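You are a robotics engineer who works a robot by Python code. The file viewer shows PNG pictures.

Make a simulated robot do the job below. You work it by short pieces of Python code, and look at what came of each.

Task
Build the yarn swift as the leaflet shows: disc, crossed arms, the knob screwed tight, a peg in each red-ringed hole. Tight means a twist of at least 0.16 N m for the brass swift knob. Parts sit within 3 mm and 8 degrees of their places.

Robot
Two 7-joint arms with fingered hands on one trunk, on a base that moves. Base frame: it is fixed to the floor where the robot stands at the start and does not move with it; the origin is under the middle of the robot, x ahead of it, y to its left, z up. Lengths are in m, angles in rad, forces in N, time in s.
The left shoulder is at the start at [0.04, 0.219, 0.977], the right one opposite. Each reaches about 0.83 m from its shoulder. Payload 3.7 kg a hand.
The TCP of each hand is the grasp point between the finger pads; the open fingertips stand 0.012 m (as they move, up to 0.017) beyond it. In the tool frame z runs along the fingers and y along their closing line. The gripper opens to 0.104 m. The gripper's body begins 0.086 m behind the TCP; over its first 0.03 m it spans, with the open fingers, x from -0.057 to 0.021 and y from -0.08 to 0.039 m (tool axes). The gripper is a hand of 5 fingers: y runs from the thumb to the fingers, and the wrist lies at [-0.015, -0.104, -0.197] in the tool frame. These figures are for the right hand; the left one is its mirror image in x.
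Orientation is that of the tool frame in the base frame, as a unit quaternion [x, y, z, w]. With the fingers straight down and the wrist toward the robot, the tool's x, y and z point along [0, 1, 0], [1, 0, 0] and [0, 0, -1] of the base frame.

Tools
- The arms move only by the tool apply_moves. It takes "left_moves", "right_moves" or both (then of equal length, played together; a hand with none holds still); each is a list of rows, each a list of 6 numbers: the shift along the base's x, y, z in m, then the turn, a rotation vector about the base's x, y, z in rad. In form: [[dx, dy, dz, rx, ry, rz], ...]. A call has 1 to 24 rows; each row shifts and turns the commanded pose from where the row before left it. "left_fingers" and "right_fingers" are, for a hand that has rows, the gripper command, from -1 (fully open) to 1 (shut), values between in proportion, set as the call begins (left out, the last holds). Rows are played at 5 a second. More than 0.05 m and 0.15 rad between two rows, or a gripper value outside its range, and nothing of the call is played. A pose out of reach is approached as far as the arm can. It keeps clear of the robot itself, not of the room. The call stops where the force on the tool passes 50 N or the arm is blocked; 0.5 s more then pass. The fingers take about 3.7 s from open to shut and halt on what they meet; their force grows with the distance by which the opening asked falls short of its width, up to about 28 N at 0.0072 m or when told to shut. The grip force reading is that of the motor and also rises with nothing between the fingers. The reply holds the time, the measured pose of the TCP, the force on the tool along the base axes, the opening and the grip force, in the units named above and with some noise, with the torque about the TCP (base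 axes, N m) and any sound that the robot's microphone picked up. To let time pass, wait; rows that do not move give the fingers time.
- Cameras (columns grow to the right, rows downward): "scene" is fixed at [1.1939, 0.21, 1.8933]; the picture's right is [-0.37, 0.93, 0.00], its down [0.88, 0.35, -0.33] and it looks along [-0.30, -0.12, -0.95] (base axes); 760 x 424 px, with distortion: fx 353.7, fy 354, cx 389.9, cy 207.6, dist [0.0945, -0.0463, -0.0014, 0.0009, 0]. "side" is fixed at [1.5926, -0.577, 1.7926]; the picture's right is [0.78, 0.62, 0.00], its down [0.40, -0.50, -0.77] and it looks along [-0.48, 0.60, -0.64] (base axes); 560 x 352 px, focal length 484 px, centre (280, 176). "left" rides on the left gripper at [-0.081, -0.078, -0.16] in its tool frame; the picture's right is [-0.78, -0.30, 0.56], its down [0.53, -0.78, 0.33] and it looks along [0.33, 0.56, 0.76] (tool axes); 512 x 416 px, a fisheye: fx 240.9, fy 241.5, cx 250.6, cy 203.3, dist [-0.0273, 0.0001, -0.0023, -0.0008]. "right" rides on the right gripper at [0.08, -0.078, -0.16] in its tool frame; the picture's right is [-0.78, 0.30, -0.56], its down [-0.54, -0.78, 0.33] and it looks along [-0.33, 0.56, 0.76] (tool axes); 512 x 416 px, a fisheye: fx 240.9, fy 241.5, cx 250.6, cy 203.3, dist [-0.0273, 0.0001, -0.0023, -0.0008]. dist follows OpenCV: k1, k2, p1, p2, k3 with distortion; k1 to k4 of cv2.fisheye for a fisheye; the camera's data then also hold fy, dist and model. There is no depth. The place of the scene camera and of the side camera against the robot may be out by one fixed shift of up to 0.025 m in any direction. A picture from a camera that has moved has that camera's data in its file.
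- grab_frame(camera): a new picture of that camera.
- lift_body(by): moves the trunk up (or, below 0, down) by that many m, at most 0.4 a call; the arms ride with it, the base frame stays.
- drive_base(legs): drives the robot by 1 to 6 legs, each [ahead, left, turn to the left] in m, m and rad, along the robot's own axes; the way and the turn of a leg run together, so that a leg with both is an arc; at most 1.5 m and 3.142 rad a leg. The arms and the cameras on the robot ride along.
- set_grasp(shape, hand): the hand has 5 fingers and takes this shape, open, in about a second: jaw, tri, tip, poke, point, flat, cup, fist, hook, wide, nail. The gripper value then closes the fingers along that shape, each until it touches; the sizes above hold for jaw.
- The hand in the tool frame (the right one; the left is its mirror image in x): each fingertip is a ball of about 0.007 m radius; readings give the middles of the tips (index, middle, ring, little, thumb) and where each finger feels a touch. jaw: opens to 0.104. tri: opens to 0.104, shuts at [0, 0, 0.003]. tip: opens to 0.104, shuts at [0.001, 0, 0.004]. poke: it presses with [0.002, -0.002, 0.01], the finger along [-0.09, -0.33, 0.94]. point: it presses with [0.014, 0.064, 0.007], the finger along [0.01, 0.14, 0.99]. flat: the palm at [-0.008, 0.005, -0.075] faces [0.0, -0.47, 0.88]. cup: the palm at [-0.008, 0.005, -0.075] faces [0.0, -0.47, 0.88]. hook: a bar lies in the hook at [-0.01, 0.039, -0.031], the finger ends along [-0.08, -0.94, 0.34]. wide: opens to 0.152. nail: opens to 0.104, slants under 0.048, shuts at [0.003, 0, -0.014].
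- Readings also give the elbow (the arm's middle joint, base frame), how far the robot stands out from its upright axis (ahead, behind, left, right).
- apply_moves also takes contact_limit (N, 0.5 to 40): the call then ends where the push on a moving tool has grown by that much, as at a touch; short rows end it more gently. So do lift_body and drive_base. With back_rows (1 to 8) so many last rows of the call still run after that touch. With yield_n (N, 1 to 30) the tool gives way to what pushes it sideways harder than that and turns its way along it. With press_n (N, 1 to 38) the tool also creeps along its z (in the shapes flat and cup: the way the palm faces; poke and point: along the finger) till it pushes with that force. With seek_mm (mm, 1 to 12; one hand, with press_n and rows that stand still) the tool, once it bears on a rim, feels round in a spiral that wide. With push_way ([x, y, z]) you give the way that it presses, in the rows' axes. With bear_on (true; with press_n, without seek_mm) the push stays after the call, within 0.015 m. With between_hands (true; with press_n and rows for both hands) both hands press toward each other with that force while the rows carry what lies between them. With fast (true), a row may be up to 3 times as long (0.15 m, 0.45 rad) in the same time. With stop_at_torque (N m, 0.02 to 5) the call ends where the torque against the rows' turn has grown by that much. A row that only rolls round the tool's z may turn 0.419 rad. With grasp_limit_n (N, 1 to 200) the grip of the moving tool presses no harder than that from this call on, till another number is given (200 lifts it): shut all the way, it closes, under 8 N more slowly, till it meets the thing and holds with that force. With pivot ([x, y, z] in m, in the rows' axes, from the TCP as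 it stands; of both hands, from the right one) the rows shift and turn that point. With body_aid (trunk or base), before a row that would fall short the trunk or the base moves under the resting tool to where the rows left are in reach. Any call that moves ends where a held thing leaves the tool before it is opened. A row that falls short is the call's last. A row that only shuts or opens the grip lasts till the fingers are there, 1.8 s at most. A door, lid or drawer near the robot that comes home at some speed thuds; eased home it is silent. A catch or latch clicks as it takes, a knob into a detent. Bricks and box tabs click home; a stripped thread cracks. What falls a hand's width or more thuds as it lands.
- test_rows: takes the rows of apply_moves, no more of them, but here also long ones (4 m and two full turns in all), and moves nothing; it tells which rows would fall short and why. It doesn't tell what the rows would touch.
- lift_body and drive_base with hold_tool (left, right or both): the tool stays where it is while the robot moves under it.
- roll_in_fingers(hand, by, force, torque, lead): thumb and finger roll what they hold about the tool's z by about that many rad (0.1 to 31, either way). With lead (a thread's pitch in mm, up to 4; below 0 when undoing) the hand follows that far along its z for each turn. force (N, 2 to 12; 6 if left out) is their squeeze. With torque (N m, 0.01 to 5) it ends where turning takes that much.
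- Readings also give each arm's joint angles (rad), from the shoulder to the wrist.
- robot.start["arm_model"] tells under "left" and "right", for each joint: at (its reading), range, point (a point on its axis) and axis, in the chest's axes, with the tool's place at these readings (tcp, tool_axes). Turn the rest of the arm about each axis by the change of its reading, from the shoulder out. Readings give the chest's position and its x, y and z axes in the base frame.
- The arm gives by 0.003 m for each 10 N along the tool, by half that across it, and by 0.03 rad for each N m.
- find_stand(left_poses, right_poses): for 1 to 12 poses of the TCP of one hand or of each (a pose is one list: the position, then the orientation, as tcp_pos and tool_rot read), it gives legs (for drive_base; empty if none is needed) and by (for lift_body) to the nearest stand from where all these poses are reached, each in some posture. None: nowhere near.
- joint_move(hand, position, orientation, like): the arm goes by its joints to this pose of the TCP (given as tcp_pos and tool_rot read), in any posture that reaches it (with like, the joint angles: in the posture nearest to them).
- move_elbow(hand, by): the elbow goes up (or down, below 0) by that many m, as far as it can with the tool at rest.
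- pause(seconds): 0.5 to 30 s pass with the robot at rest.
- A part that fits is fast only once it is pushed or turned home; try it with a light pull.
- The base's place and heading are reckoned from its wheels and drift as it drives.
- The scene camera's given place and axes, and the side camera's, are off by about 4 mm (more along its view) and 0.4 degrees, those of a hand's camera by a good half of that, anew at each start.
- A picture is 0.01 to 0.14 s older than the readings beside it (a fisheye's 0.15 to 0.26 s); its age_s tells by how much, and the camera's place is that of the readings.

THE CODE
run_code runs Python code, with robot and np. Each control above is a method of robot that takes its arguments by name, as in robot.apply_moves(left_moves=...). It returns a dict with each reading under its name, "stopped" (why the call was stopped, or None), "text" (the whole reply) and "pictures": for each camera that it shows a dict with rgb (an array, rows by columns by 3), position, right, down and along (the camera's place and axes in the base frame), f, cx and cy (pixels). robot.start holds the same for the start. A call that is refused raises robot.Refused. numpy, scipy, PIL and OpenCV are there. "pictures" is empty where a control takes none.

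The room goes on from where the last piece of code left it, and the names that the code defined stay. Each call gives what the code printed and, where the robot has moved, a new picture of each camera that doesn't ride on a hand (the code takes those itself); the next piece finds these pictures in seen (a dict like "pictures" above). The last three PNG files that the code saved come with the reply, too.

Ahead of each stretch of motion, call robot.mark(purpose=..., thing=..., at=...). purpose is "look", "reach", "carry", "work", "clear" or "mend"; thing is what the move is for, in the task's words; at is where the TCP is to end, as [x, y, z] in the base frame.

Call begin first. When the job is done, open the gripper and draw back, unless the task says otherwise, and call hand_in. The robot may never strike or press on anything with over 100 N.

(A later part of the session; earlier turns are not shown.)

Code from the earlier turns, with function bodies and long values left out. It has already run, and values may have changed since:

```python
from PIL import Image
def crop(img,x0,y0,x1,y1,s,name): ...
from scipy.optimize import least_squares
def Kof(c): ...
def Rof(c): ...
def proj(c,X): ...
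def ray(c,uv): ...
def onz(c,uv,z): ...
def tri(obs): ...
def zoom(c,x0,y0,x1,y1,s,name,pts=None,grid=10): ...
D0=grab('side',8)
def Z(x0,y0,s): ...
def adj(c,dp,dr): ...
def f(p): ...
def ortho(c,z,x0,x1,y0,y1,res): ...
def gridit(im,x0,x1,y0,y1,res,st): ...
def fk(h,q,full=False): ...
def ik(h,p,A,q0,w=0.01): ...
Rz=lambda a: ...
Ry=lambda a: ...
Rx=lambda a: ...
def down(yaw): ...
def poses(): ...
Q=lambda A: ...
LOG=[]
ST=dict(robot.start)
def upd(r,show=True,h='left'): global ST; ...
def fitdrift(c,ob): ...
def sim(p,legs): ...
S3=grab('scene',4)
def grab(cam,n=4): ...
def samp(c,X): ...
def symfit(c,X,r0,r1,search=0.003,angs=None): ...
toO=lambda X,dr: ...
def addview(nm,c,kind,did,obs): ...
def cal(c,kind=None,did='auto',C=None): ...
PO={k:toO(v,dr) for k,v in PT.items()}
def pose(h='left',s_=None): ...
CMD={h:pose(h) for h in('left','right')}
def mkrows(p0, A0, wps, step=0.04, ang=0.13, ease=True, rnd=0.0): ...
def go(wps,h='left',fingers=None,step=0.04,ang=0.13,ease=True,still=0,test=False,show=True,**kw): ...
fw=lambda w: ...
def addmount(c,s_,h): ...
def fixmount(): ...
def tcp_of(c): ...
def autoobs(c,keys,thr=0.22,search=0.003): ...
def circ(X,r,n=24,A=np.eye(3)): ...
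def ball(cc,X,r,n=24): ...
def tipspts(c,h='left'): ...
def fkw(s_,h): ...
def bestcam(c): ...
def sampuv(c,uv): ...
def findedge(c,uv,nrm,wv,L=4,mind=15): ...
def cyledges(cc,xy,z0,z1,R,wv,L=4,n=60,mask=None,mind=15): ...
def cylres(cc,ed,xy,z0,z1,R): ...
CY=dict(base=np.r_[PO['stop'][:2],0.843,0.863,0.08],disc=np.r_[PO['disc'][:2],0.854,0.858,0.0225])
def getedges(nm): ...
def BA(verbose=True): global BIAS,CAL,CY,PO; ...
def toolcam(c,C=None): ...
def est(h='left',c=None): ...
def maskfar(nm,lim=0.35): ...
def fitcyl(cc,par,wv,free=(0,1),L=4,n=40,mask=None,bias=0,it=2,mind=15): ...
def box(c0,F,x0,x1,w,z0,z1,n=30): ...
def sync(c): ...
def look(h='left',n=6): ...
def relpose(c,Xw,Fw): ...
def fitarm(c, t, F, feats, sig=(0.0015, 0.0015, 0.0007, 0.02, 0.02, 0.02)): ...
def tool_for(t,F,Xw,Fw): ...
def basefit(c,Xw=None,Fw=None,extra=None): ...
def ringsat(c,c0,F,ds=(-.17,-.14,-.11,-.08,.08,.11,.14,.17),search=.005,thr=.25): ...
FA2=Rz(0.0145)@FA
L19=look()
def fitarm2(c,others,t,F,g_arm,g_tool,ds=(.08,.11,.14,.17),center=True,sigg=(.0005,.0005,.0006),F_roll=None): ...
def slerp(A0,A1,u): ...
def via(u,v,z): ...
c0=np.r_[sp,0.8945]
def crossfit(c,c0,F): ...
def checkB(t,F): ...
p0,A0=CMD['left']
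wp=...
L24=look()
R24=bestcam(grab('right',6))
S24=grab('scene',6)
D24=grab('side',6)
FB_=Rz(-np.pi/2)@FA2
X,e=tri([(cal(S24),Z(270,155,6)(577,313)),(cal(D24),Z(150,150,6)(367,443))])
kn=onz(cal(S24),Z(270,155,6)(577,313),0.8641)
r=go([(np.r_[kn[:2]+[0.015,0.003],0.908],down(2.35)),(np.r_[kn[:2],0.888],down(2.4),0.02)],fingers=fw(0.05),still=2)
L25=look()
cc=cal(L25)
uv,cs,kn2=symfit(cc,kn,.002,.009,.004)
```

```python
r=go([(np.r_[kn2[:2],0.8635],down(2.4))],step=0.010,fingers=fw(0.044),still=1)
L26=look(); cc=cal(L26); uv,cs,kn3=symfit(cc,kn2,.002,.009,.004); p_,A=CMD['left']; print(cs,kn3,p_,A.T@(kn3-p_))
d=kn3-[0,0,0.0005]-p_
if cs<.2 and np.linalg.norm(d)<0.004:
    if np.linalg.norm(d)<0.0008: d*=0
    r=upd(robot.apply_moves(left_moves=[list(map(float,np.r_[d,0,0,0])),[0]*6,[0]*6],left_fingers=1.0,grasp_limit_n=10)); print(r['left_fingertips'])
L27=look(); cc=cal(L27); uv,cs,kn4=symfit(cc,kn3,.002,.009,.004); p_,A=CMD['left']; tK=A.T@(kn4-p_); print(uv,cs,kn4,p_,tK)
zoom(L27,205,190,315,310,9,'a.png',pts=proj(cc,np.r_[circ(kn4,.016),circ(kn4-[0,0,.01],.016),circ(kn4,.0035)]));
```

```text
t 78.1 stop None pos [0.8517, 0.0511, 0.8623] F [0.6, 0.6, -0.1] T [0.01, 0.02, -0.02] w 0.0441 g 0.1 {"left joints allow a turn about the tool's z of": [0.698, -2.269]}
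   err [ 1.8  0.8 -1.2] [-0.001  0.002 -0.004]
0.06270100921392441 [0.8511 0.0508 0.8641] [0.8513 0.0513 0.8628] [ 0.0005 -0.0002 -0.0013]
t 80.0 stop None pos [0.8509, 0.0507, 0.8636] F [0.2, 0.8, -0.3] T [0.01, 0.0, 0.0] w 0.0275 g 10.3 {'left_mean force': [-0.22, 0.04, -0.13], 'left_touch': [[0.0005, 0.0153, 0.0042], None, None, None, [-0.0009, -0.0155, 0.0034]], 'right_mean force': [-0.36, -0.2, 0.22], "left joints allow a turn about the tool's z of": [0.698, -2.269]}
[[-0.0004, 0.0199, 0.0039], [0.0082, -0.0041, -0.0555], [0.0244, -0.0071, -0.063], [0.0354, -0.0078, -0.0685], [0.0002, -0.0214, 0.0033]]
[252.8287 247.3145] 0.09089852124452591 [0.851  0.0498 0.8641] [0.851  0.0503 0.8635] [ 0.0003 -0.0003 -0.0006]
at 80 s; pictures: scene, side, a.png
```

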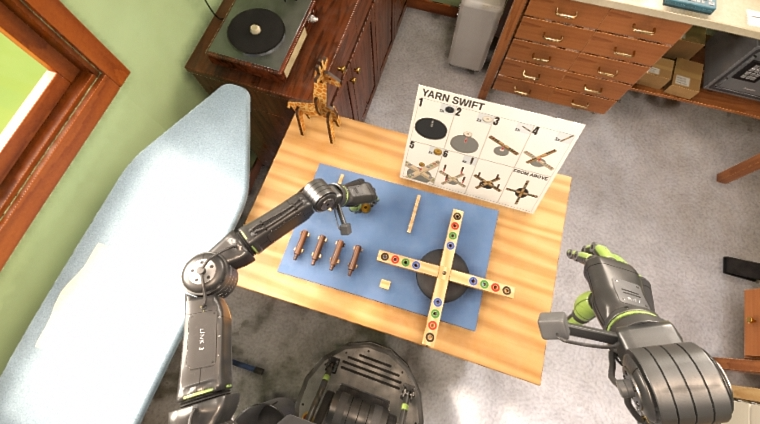

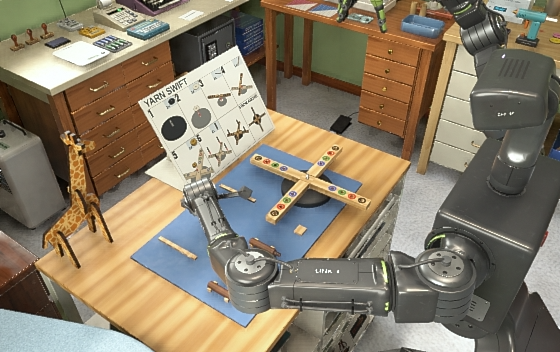

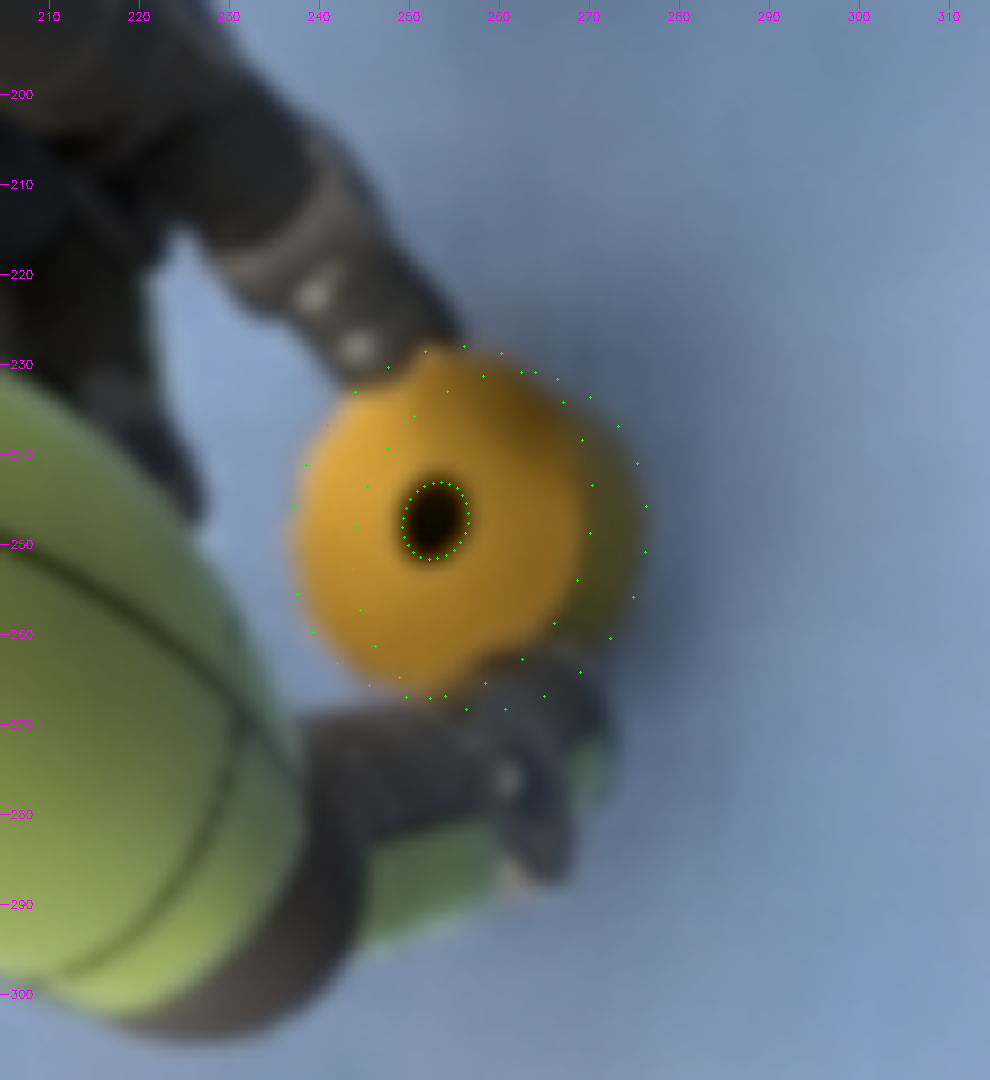

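```python
sp=np.array([0.9683,0.3278]); c0=np.r_[sp,0.8948]
p0,A0=CMD['left']
robot.mark(purpose='carry',thing='knob',at=[sp[0],sp[1],0.924])
r=go([(p0+[0,0,0.018],None,0.015),(p0+[0.035,0.085,0.07],down(2.5)),(np.r_[sp-[0.008,0.02],0.94],down(2.7)),(np.r_[sp,0.932],down(2.7),0.012)],still=2)
def checkK():
    L=look(); cc=cal(L); p_,A=CMD['left']; uv,cs,k=symfit(cc,p_+A@tK,.002,.009,.003)
    ca,Fa,n=crossfit(L,c0,FA2); cb,Fb,m=crossfit(L,c0,FB_)
    print('knob uv',uv,round(cs,2),k,'A',ca,n,np.arctan2(Fa[1,0],Fa[0,0]),'B',cb,m,np.arctan2(Fb[1,0],Fb[0,0]),'z axis',A[:,2])
    zoom(L,205,190,315,310,9,'a.png',pts=proj(cc,np.r_[circ(k,.016),circ(k-[0,0,.01],.016),circ(k,.0035)])); zoom(L,0,0,512,416,2,'b.png',grid=20)
    return L,k,ca,cb,Fa,Fb
L28,k,ca,cb,Fa,Fb=checkK()
```

```text
t 82.9 stop None pos [0.9686, 0.3307, 0.9328] F [0.8, 0.5, 0.2] T [0.0, 0.01, 0.02] w 0.0262 g 9.6 {'left_mean force': [0.5, 0.08, -0.44], 'left_touch': [[0.0004, 0.0159, 0.0039], None, None, None, [0.0004, -0.016, 0.0039]], 'right_mean force': [-0.06, 0.23, 0.71], "left joints allow a turn about the tool's z of": [1.745, -1.396]}
   err [0.3 2.9 0.8] [ 0.002  0.004 -0.005]
knob uv [253.1255 246.8985] 0.6 [0.9683 0.3307 0.9334] A [0.9678 0.3278 0.8962] 8 1.6346675427065016 B [0.9683 0.3276 0.8968] 4 0.05903751488572614 z axis [-0.004   0.0017 -1.    ]
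at 83 s; pictures: scene, side, a.png, b.png
```

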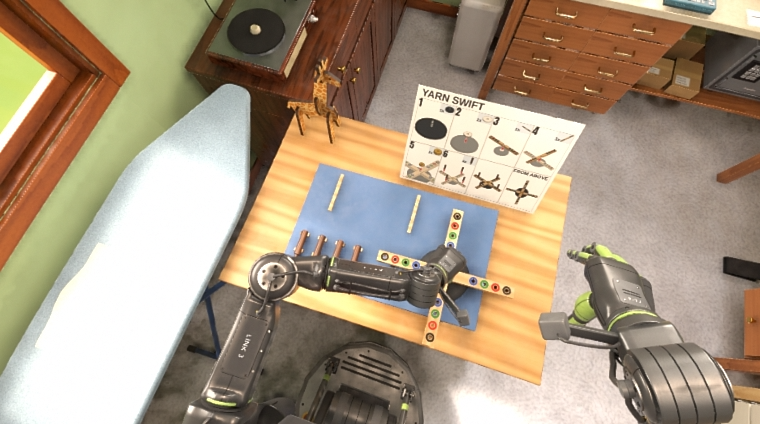

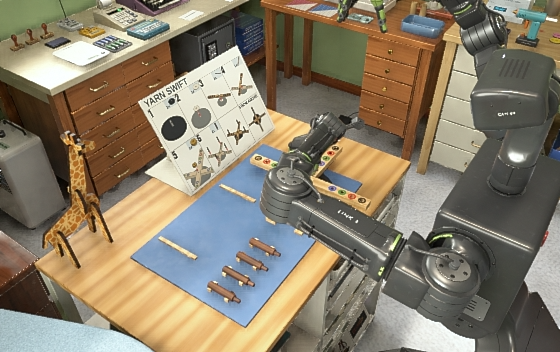

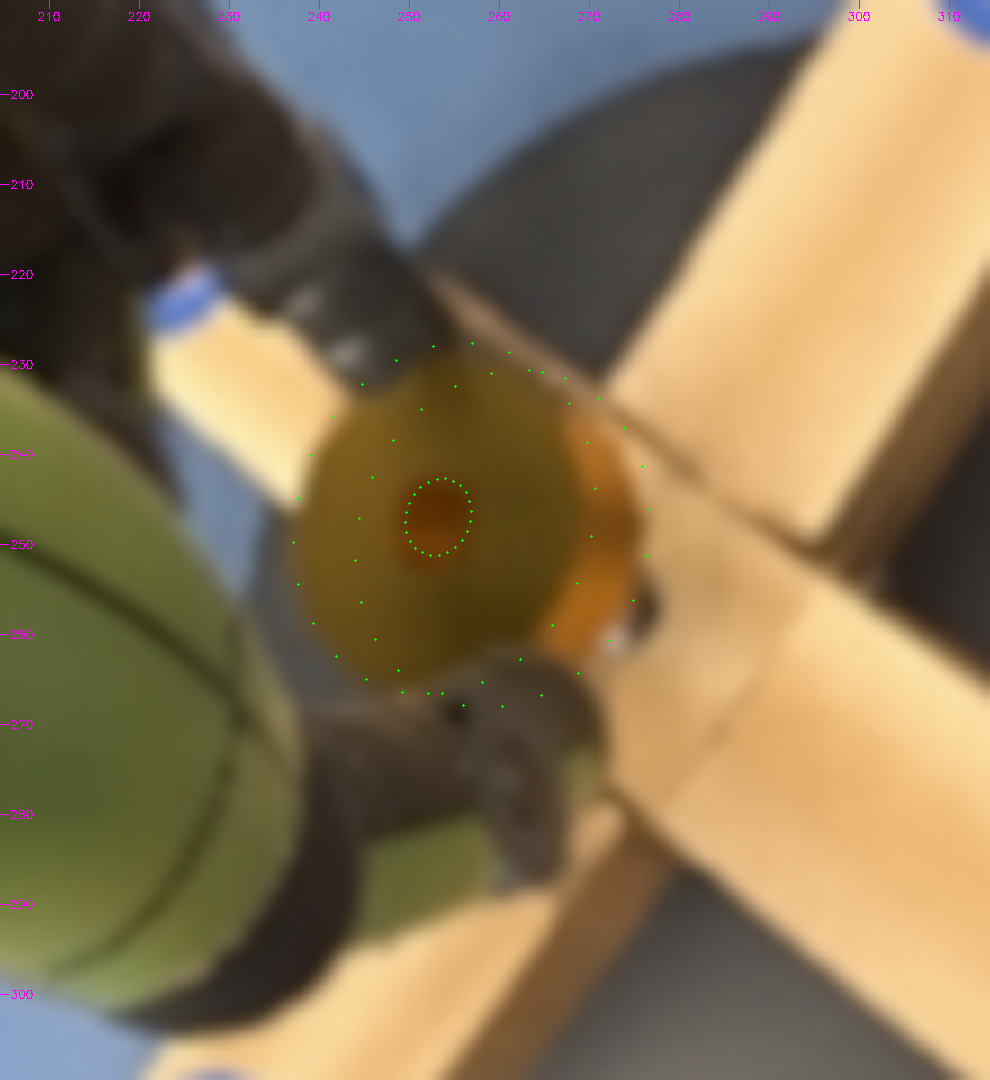

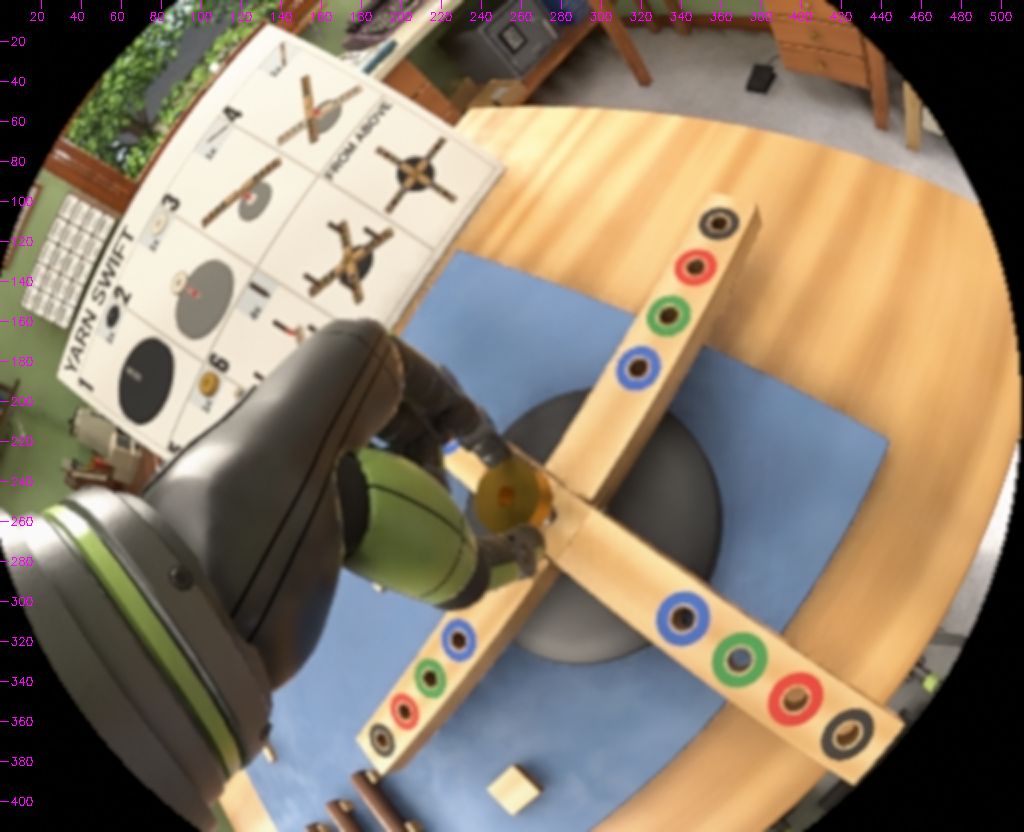

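```python
p_,A=CMD['left']; k=p_+A@tK; tgt=(ca[:2]+cb[:2])/2; print(k,tgt)
p0=p_+np.r_[tgt-k[:2],0]
r=go([(p0+[0,0,-0.002],down(2.7),0.002),(p0+[0,0,-0.0035],None,0.001),(p0+[0,0,-0.012],None,0.0012)],ease=False,contact_limit=3)
L29,k,ca,cb,Fa,Fb=checkK(); p_,A=CMD['left']; print(p_+A@tK)
```

```text
[0.9683 0.3303 0.9334] [0.9681 0.3277]
t 85.4 stop None pos [0.9673, 0.3281, 0.9204] F [-0.3, 0.0, -0.6] T [-0.01, -0.02, -0.01] w 0.0263 g 10.6 {'left_touch': [[-0.0004, 0.0158, 0.0046], None, None, None, [-0.0008, -0.0165, 0.0026]], "left joints allow a turn about the tool's z of": [1.745, -1.396]}
   err [-0.6 -0.  -0.4] [ 0.002 -0.003  0.002]
knob uv [252.6726 248.0491] 0.17 [0.968  0.3265 0.9217] A [0.9677 0.3275 0.8942] 8 1.6349252471624491 B [0.9681 0.3274 0.8949] 4 0.059019746318524434 z axis [ 0.0032  0.0024 -1.    ]
[0.9677 0.327  0.9217]
at 85 s; pictures: scene, side, a.png, b.png
```

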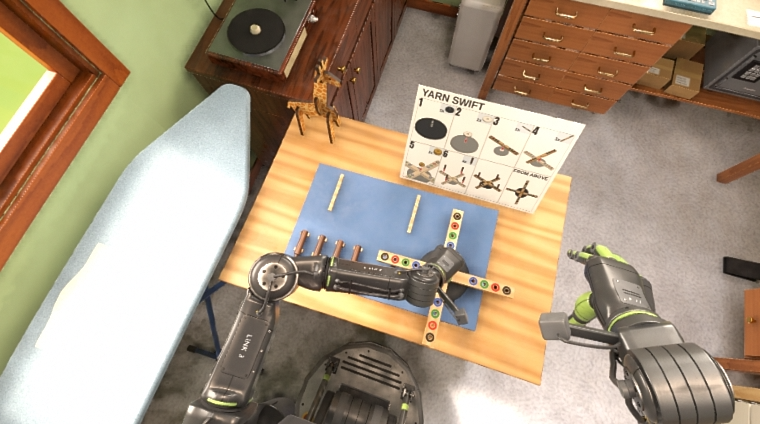

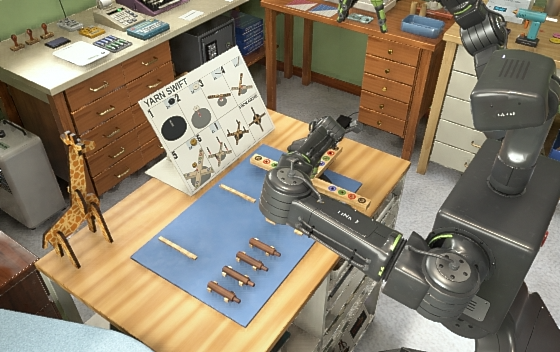

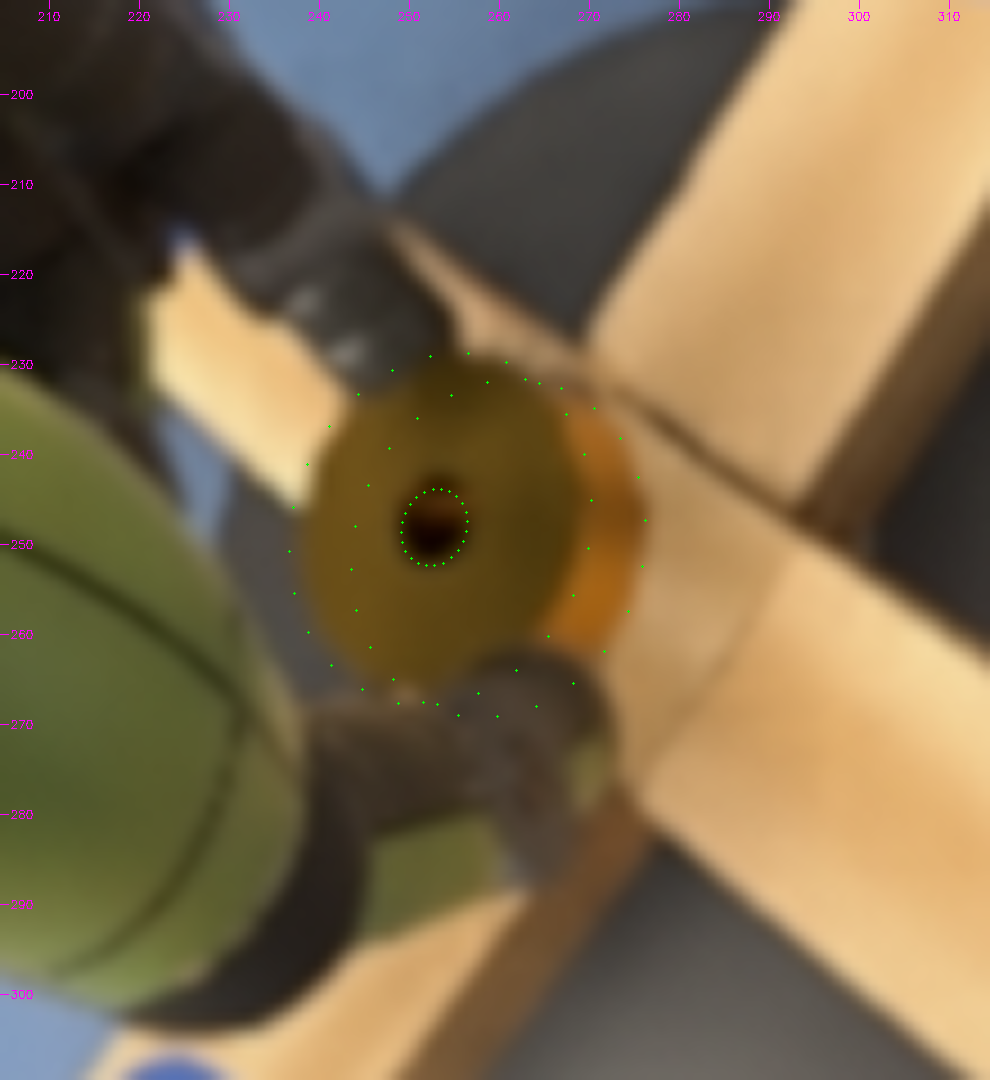

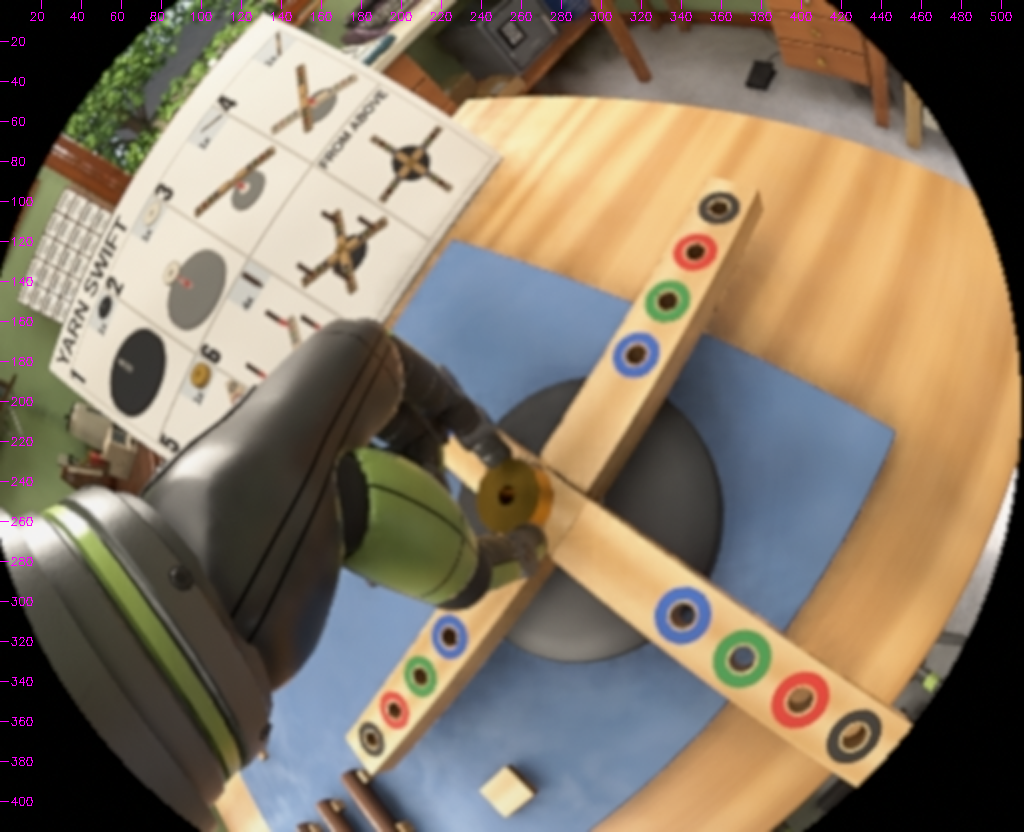

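```python
p0=CMD['left'][0]+[0.0002,0.0004,0]
r=go([(p0+[0,0,-0.010],None,0.0012)],ease=False,contact_limit=3)
L30,k,ca,cb,Fa,Fb=checkK(); p_,A=CMD['left']; print(p_+A@tK)
```

```text
t 87.3 stop stopped in row 7 (left hand): the force on the tool changed by as much as was asked; the commanded pose now lies on the row's line, as far along as the tool got pos [0.9671, 0.3271, 0.9176] F [1.5, 2.1, 0.2] T [0.03, 0.02, 0.0] w 0.0269 g 10.5 {'left_touch': [[-0.0004, 0.0158, 0.0034], None, None, None, [-0.0007, -0.0166, 0.0025]], "left joints allow a turn about the tool's z of": [1.745, -1.396], 'stopped in row 7 (left hand)': "the force on the tool changed by as much as was asked; the commanded pose now lies on the row's line, as far along as the tool got"}
knob uv [253.8164 247.5796] 0.09 [0.9678 0.3282 0.9179] A [0.9667 0.3278 0.8954] 8 1.636441224460556 B [0.9672 0.3276 0.8959] 4 0.06075966594312821 z axis [ 0.0025  0.0029 -1.    ]
[0.9669 0.3277 0.9179]
at 87 s; pictures: scene, side, a.png, b.png
```

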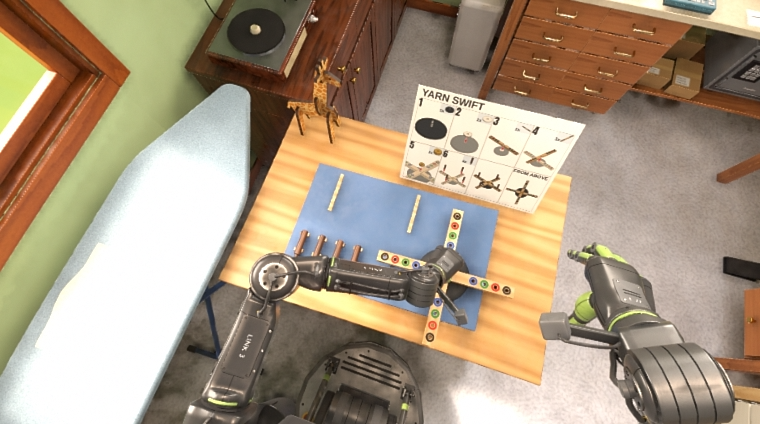

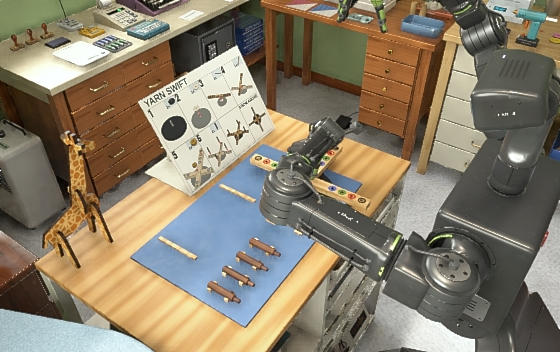

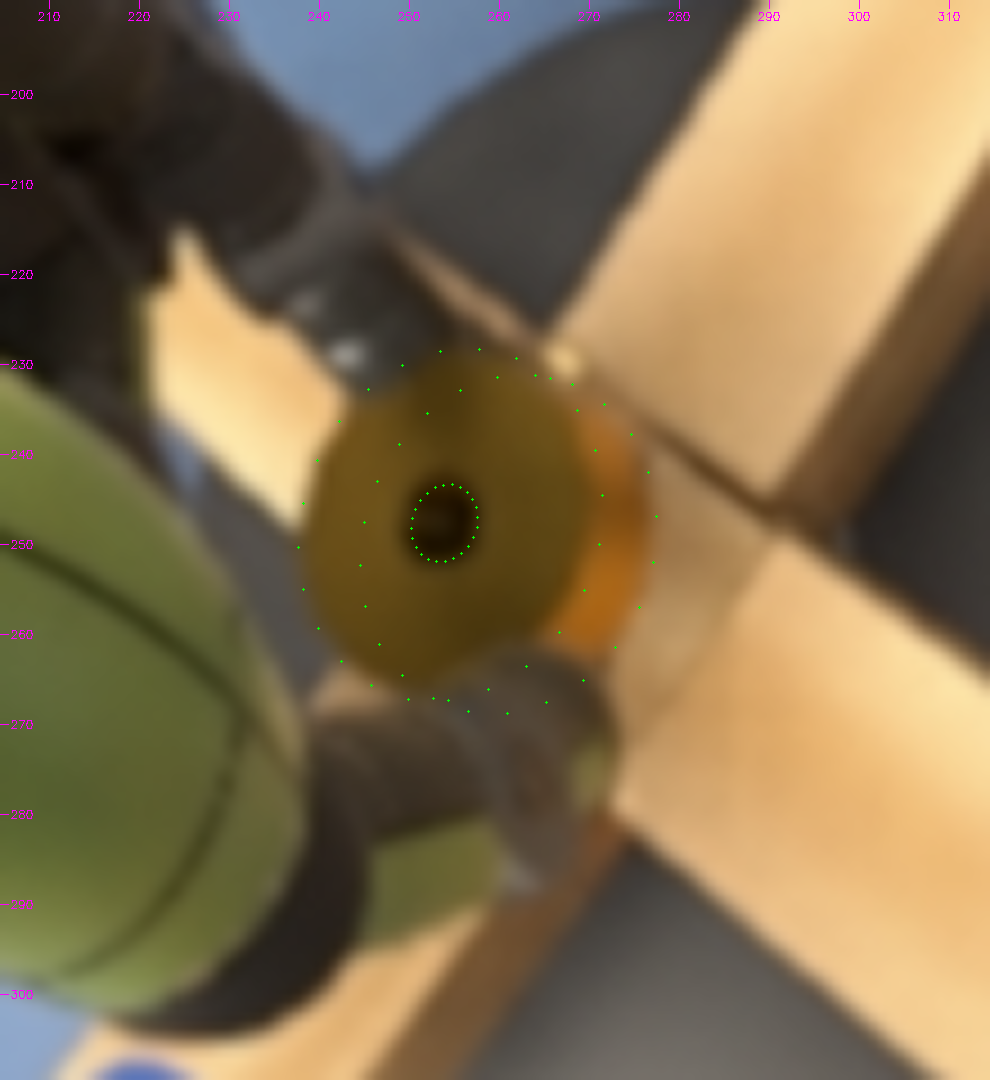

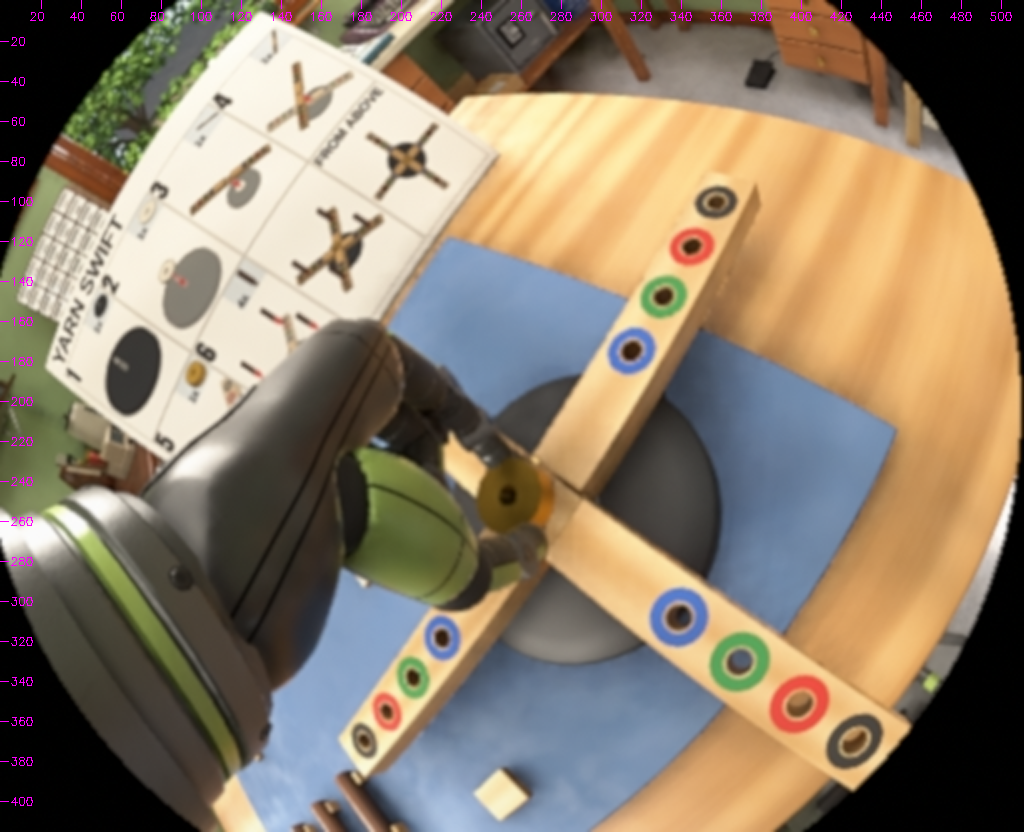

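```python
def knobh(L,zg=None):
    cc=cal(L); p_,A=tcp_of(L); uv,cs,k=symfit(cc,p_+A@tK if zg is None else np.r_[sp,zg],.002,.009,.004)
    ca,Fa,n=crossfit(L,c0,FA2); cb,Fb,m=crossfit(L,c0,FB_); cm=(ca*2+cb)/3
    s=least_squares(lambda z:proj(cc,cm+[0,0,z[0]*1e-3])[0]-uv,[20.]); print('knob top over arms %.2f mm'%s.x[0],'res',s.fun,'cs %.2f'%cs,'uv',uv,'cross',cm,np.arctan2(Fa[1,0],Fa[0,0]),'tcp',p_)
    return s.x[0]
knobh(L30)
robot.mark(purpose='work',thing='knob',at=[0.968,0.328,0.911])
r=go([(CMD['left'][0]+[0.0007,0.0006,-0.0005],None)],still=2)
r=upd(robot.roll_in_fingers(hand='left',by=6.28,force=6,torque=0.12,lead=1.5)); print(r['text'][-500:])
L31=look(); knobh(L31); zoom(L31,205,190,315,310,9,'a.png');
```

```text
knob top over arms 20.89 mm res [-0.03    0.0896] cs 0.09 uv [253.8164 247.5796] cross [0.9669 0.3277 0.8955] 1.636441224460556 tcp [0.9667 0.3282 0.9172]
t 88.0 stop None pos [0.9675, 0.3271, 0.9173] F [0.4, 2.9, 1.4] T [0.04, 0.01, 0.04] w 0.0269 g 10.1 {'left_mean force': [-0.07, 2.78, 1.79], 'left_touch': [[0.0006, 0.0155, 0.0038], None, None, None, [-0.0013, -0.0152, 0.0033]], 'right_mean force': [0.37, 0.27, -0.24], "left joints allow a turn about the tool's z of": [1.745, -1.396]}
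   err [ 0.1 -1.7  0.6] [0.001 0.    0.001]
t 110.5 stop None pos [0.9687, 0.3283, 0.9144] F [0.1, -0.6, -0.3] T [0.0, 0.0, -0.02] w 0.0349 g 0.1 {'fingers rolled': 6.266, 'strokes': 11}
1, 0.0043], [-0.0273, 0.0592, -0.0006], [-0.0429, 0.0567, -0.0184], [0.0, -0.0587, 0.0026]]
right_joint angles: [2.302, 0.744, -1.353, 1.314, -1.58, 1.854, -2.566]
right_elbow: [1.2573, 0.635, 1.2915]
trunk travel left (down, up): [-0.361, 0.11]
robot x, y, heading: [1.4846, 0.2201, -3.126]
stands out: [0.568, 0.367, 0.283, 0.492]
chest position: [1.4844, 0.2204, 1.1229]
chest axes: [[-0.9999, -0.0169, -0.0023], [0.0169, -0.9999, 0.0016], [-0.0023, 0.0016, 1.0]]
fingers rolled: 6.266
strokes: 11
knob top over arms 19.92 mm res [-0.1083  0.3242] cs 0.06 uv [252.5004 246.5727] cross [0.968  0.3273 0.8951] 1.6337902118465801 tcp [0.9683 0.3277 0.9143]
at 110 s; pictures: scene, side, a.png
```

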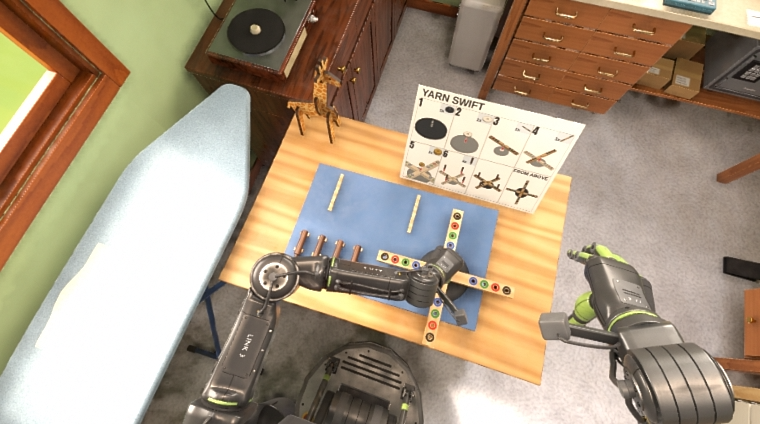

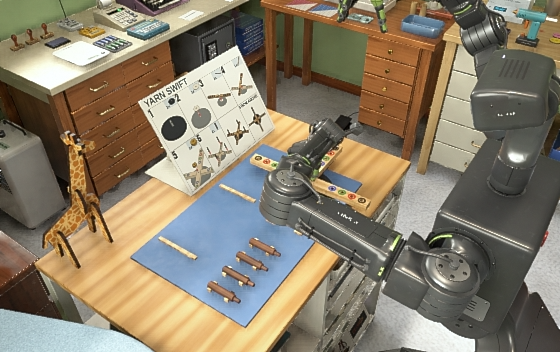

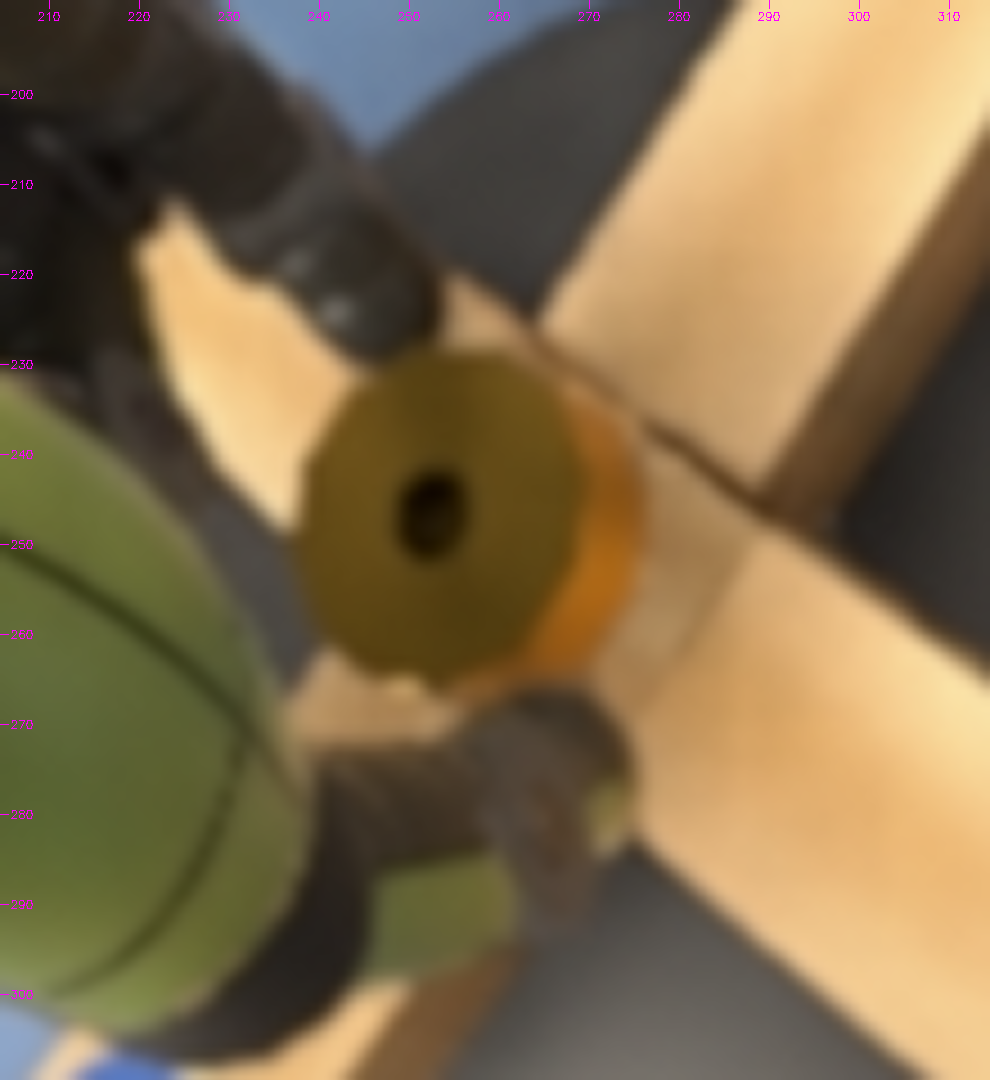

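```python
r=upd(robot.roll_in_fingers(hand='left',by=17,force=6,torque=0.12,lead=1.0))
L32=look(); knobh(L32); zoom(L32,205,190,315,310,9,'a.png');
```

```text
t 172.4 stop the twist at the wrist rose to the torque asked for pos [0.9696, 0.3288, 0.9146] F [0.8, -0.1, -0.2] T [0.0, -0.03, 0.01] w 0.0415 g 0.0 {'left_mean force': [0.83, 0.38, 0.4], 'right_mean force': [-0.1, 0.19, -0.02], 'fingers rolled': 15.359, 'strokes': 25}
knob top over arms 14.21 mm res [-0.2128  0.6952] cs 0.64 uv [255.2061 249.904 ] cross [0.967  0.327  0.8947] 1.6323385078757615 tcp [0.9691 0.3287 0.9142]
at 172 s; pictures: scene, side, a.png
```

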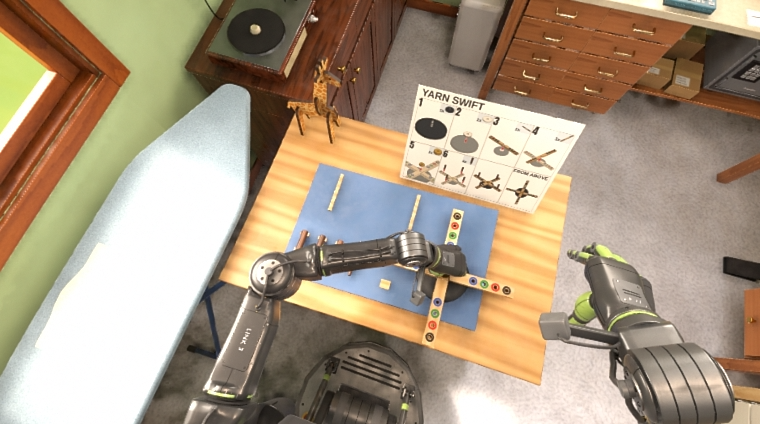

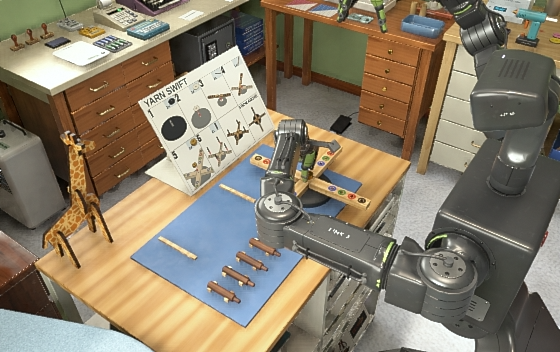

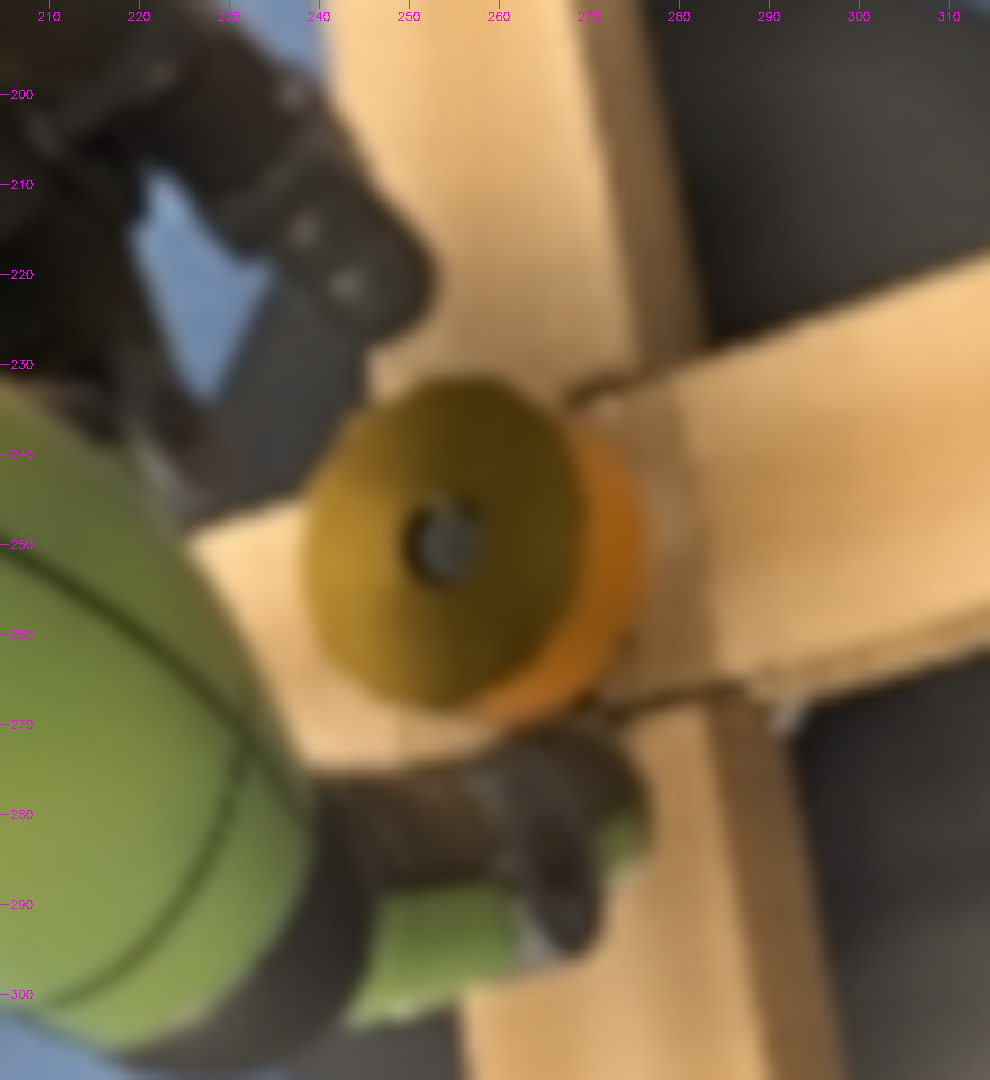

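```python
p_,A=CMD['left']; yw=np.arctan2(A[1,1],A[0,1]); print(yw,A[:,2])
robot.mark(purpose='work',thing='knob',at=[0.9675,0.3272,0.9105])
r=go([([0.9673,0.3271,0.9107],down(yw))],step=0.004,ease=False,still=1)
r=upd(robot.apply_moves(left_moves=[[0]*6]*2,left_fingers=1.0,grasp_limit_n=20)); print(r['left_fingertips'])
T0=r['left_wrist_torque']
L33=look(); 
r=upd(robot.apply_moves(left_moves=[[0,0,0,0,0,-0.02]]*24,stop_at_torque=0.21)); print(r['left_fingertips'])
A=pose()[1]; print('yaw',np.arctan2(A[1,1],A[0,1]))
for i in range(3): r=upd(robot.pause(seconds=0.5))
L34=look(); knobh(L34); Image.fromarray(np.hstack([zoom(L33,215,205,295,295,8,None),zoom(L34,215,205,295,295,8,None)])).save('a.png')
```

```text
1.8432651579026569 [ 0.0001 -0.0047 -1.    ]
t 173.3 stop None pos [0.9675, 0.3275, 0.9102] F [0.8, -0.2, 0.4] T [0.02, -0.02, -0.01] w 0.0415 g 0.1 {"left joints allow a turn about the tool's z of": [0.873, -2.269]}
   err [ 0.2  0.4 -0.5] [ 0.004 -0.001  0.002]
t 175.0 stop None pos [0.9677, 0.3275, 0.9098] F [0.4, 0.3, 0.0] T [0.0, 0.02, 0.0] w 0.0258 g 20.3 {'left_mean force': [0.19, 0.05, 0.05], 'left_touch': [[0.0003, 0.0165, 0.0036], None, None, None, [0.0002, -0.0142, 0.004]], 'right_mean force': [-0.08, 0.23, 0.09], "left joints allow a turn about the tool's z of": [0.873, -2.269]}
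[[0.0008, 0.0199, 0.0029], [0.0082, -0.0033, -0.0554], [0.0244, -0.0072, -0.0627], [0.0356, -0.0072, -0.0685], [-0.0001, -0.0197, 0.0031]]
t 178.7 stop stopped in row 10 (left hand): the torque grew by the amount asked; the commanded pose is now the measured one pos [0.9667, 0.326, 0.9112] F [-1.4, -1.9, 1.1] T [0.06, -0.02, 0.25] w 0.0272 g 20.5 {'left_touch': [[-0.0056, 0.0161, 0.0043], None, None, None, [-0.0014, -0.0156, 0.0022]], "left joints allow a turn about the tool's z of": [0.698, -2.443], 'stopped in row 10 (left hand)': 'the torque grew by the amount asked; the commanded pose is now the measured one'}
[[-0.0063, 0.0188, 0.0031], [0.0079, -0.0018, -0.0585], [0.0256, -0.0052, -0.0659], [0.0373, -0.0054, -0.0703], [-0.0009, -0.0205, 0.0019]]
yaw 1.678801314071448
t 179.2 stop None pos [0.9666, 0.326, 0.9113] F [-1.1, -1.4, 1.8] T [0.03, -0.02, 0.29] w 0.0264 g 19.8 {'left_mean force': [-1.76, -0.74, 0.89], 'left_touch': [[-0.0061, 0.0143, 0.0037], None, None, None, [-0.0006, -0.0152, 0.0031]], 'right_mean force': [0.01, 0.14, -0.21]}
t 179.7 stop None pos [0.9665, 0.3257, 0.9113] F [-3.2, 0.3, 1.1] T [0.05, 0.02, 0.22] w 0.0268 g 19.6 {'left_mean force': [-2.41, -0.63, 0.83], 'left_touch': [[-0.0061, 0.0154, 0.0037], None, None, None, [-0.0024, -0.0147, 0.0037]], 'right_mean force': [-0.27, 0.3, -0.09]}
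t 180.2 stop None pos [0.968, 0.3278, 0.911] F [2.7, 0.0, -0.1] T [0.0, -0.03, -0.09] w 0.0241 g 20.2 {'left_mean force': [-0.39, -0.07, 0.32], 'left_touch': [[-0.0004, 0.0165, 0.0036], None, None, None, [0.0008, -0.0147, 0.0033]], 'right_mean force': [0.03, -0.19, 0.05]}
knob top over arms 15.17 mm res [-0.1686  0.5105] cs 0.53 uv [253.1689 247.3481] cross [0.9675 0.3283 0.8952] 1.629385437602807 tcp [0.9683 0.3286 0.9108]
at 180 s; pictures: scene, side, a.png
```

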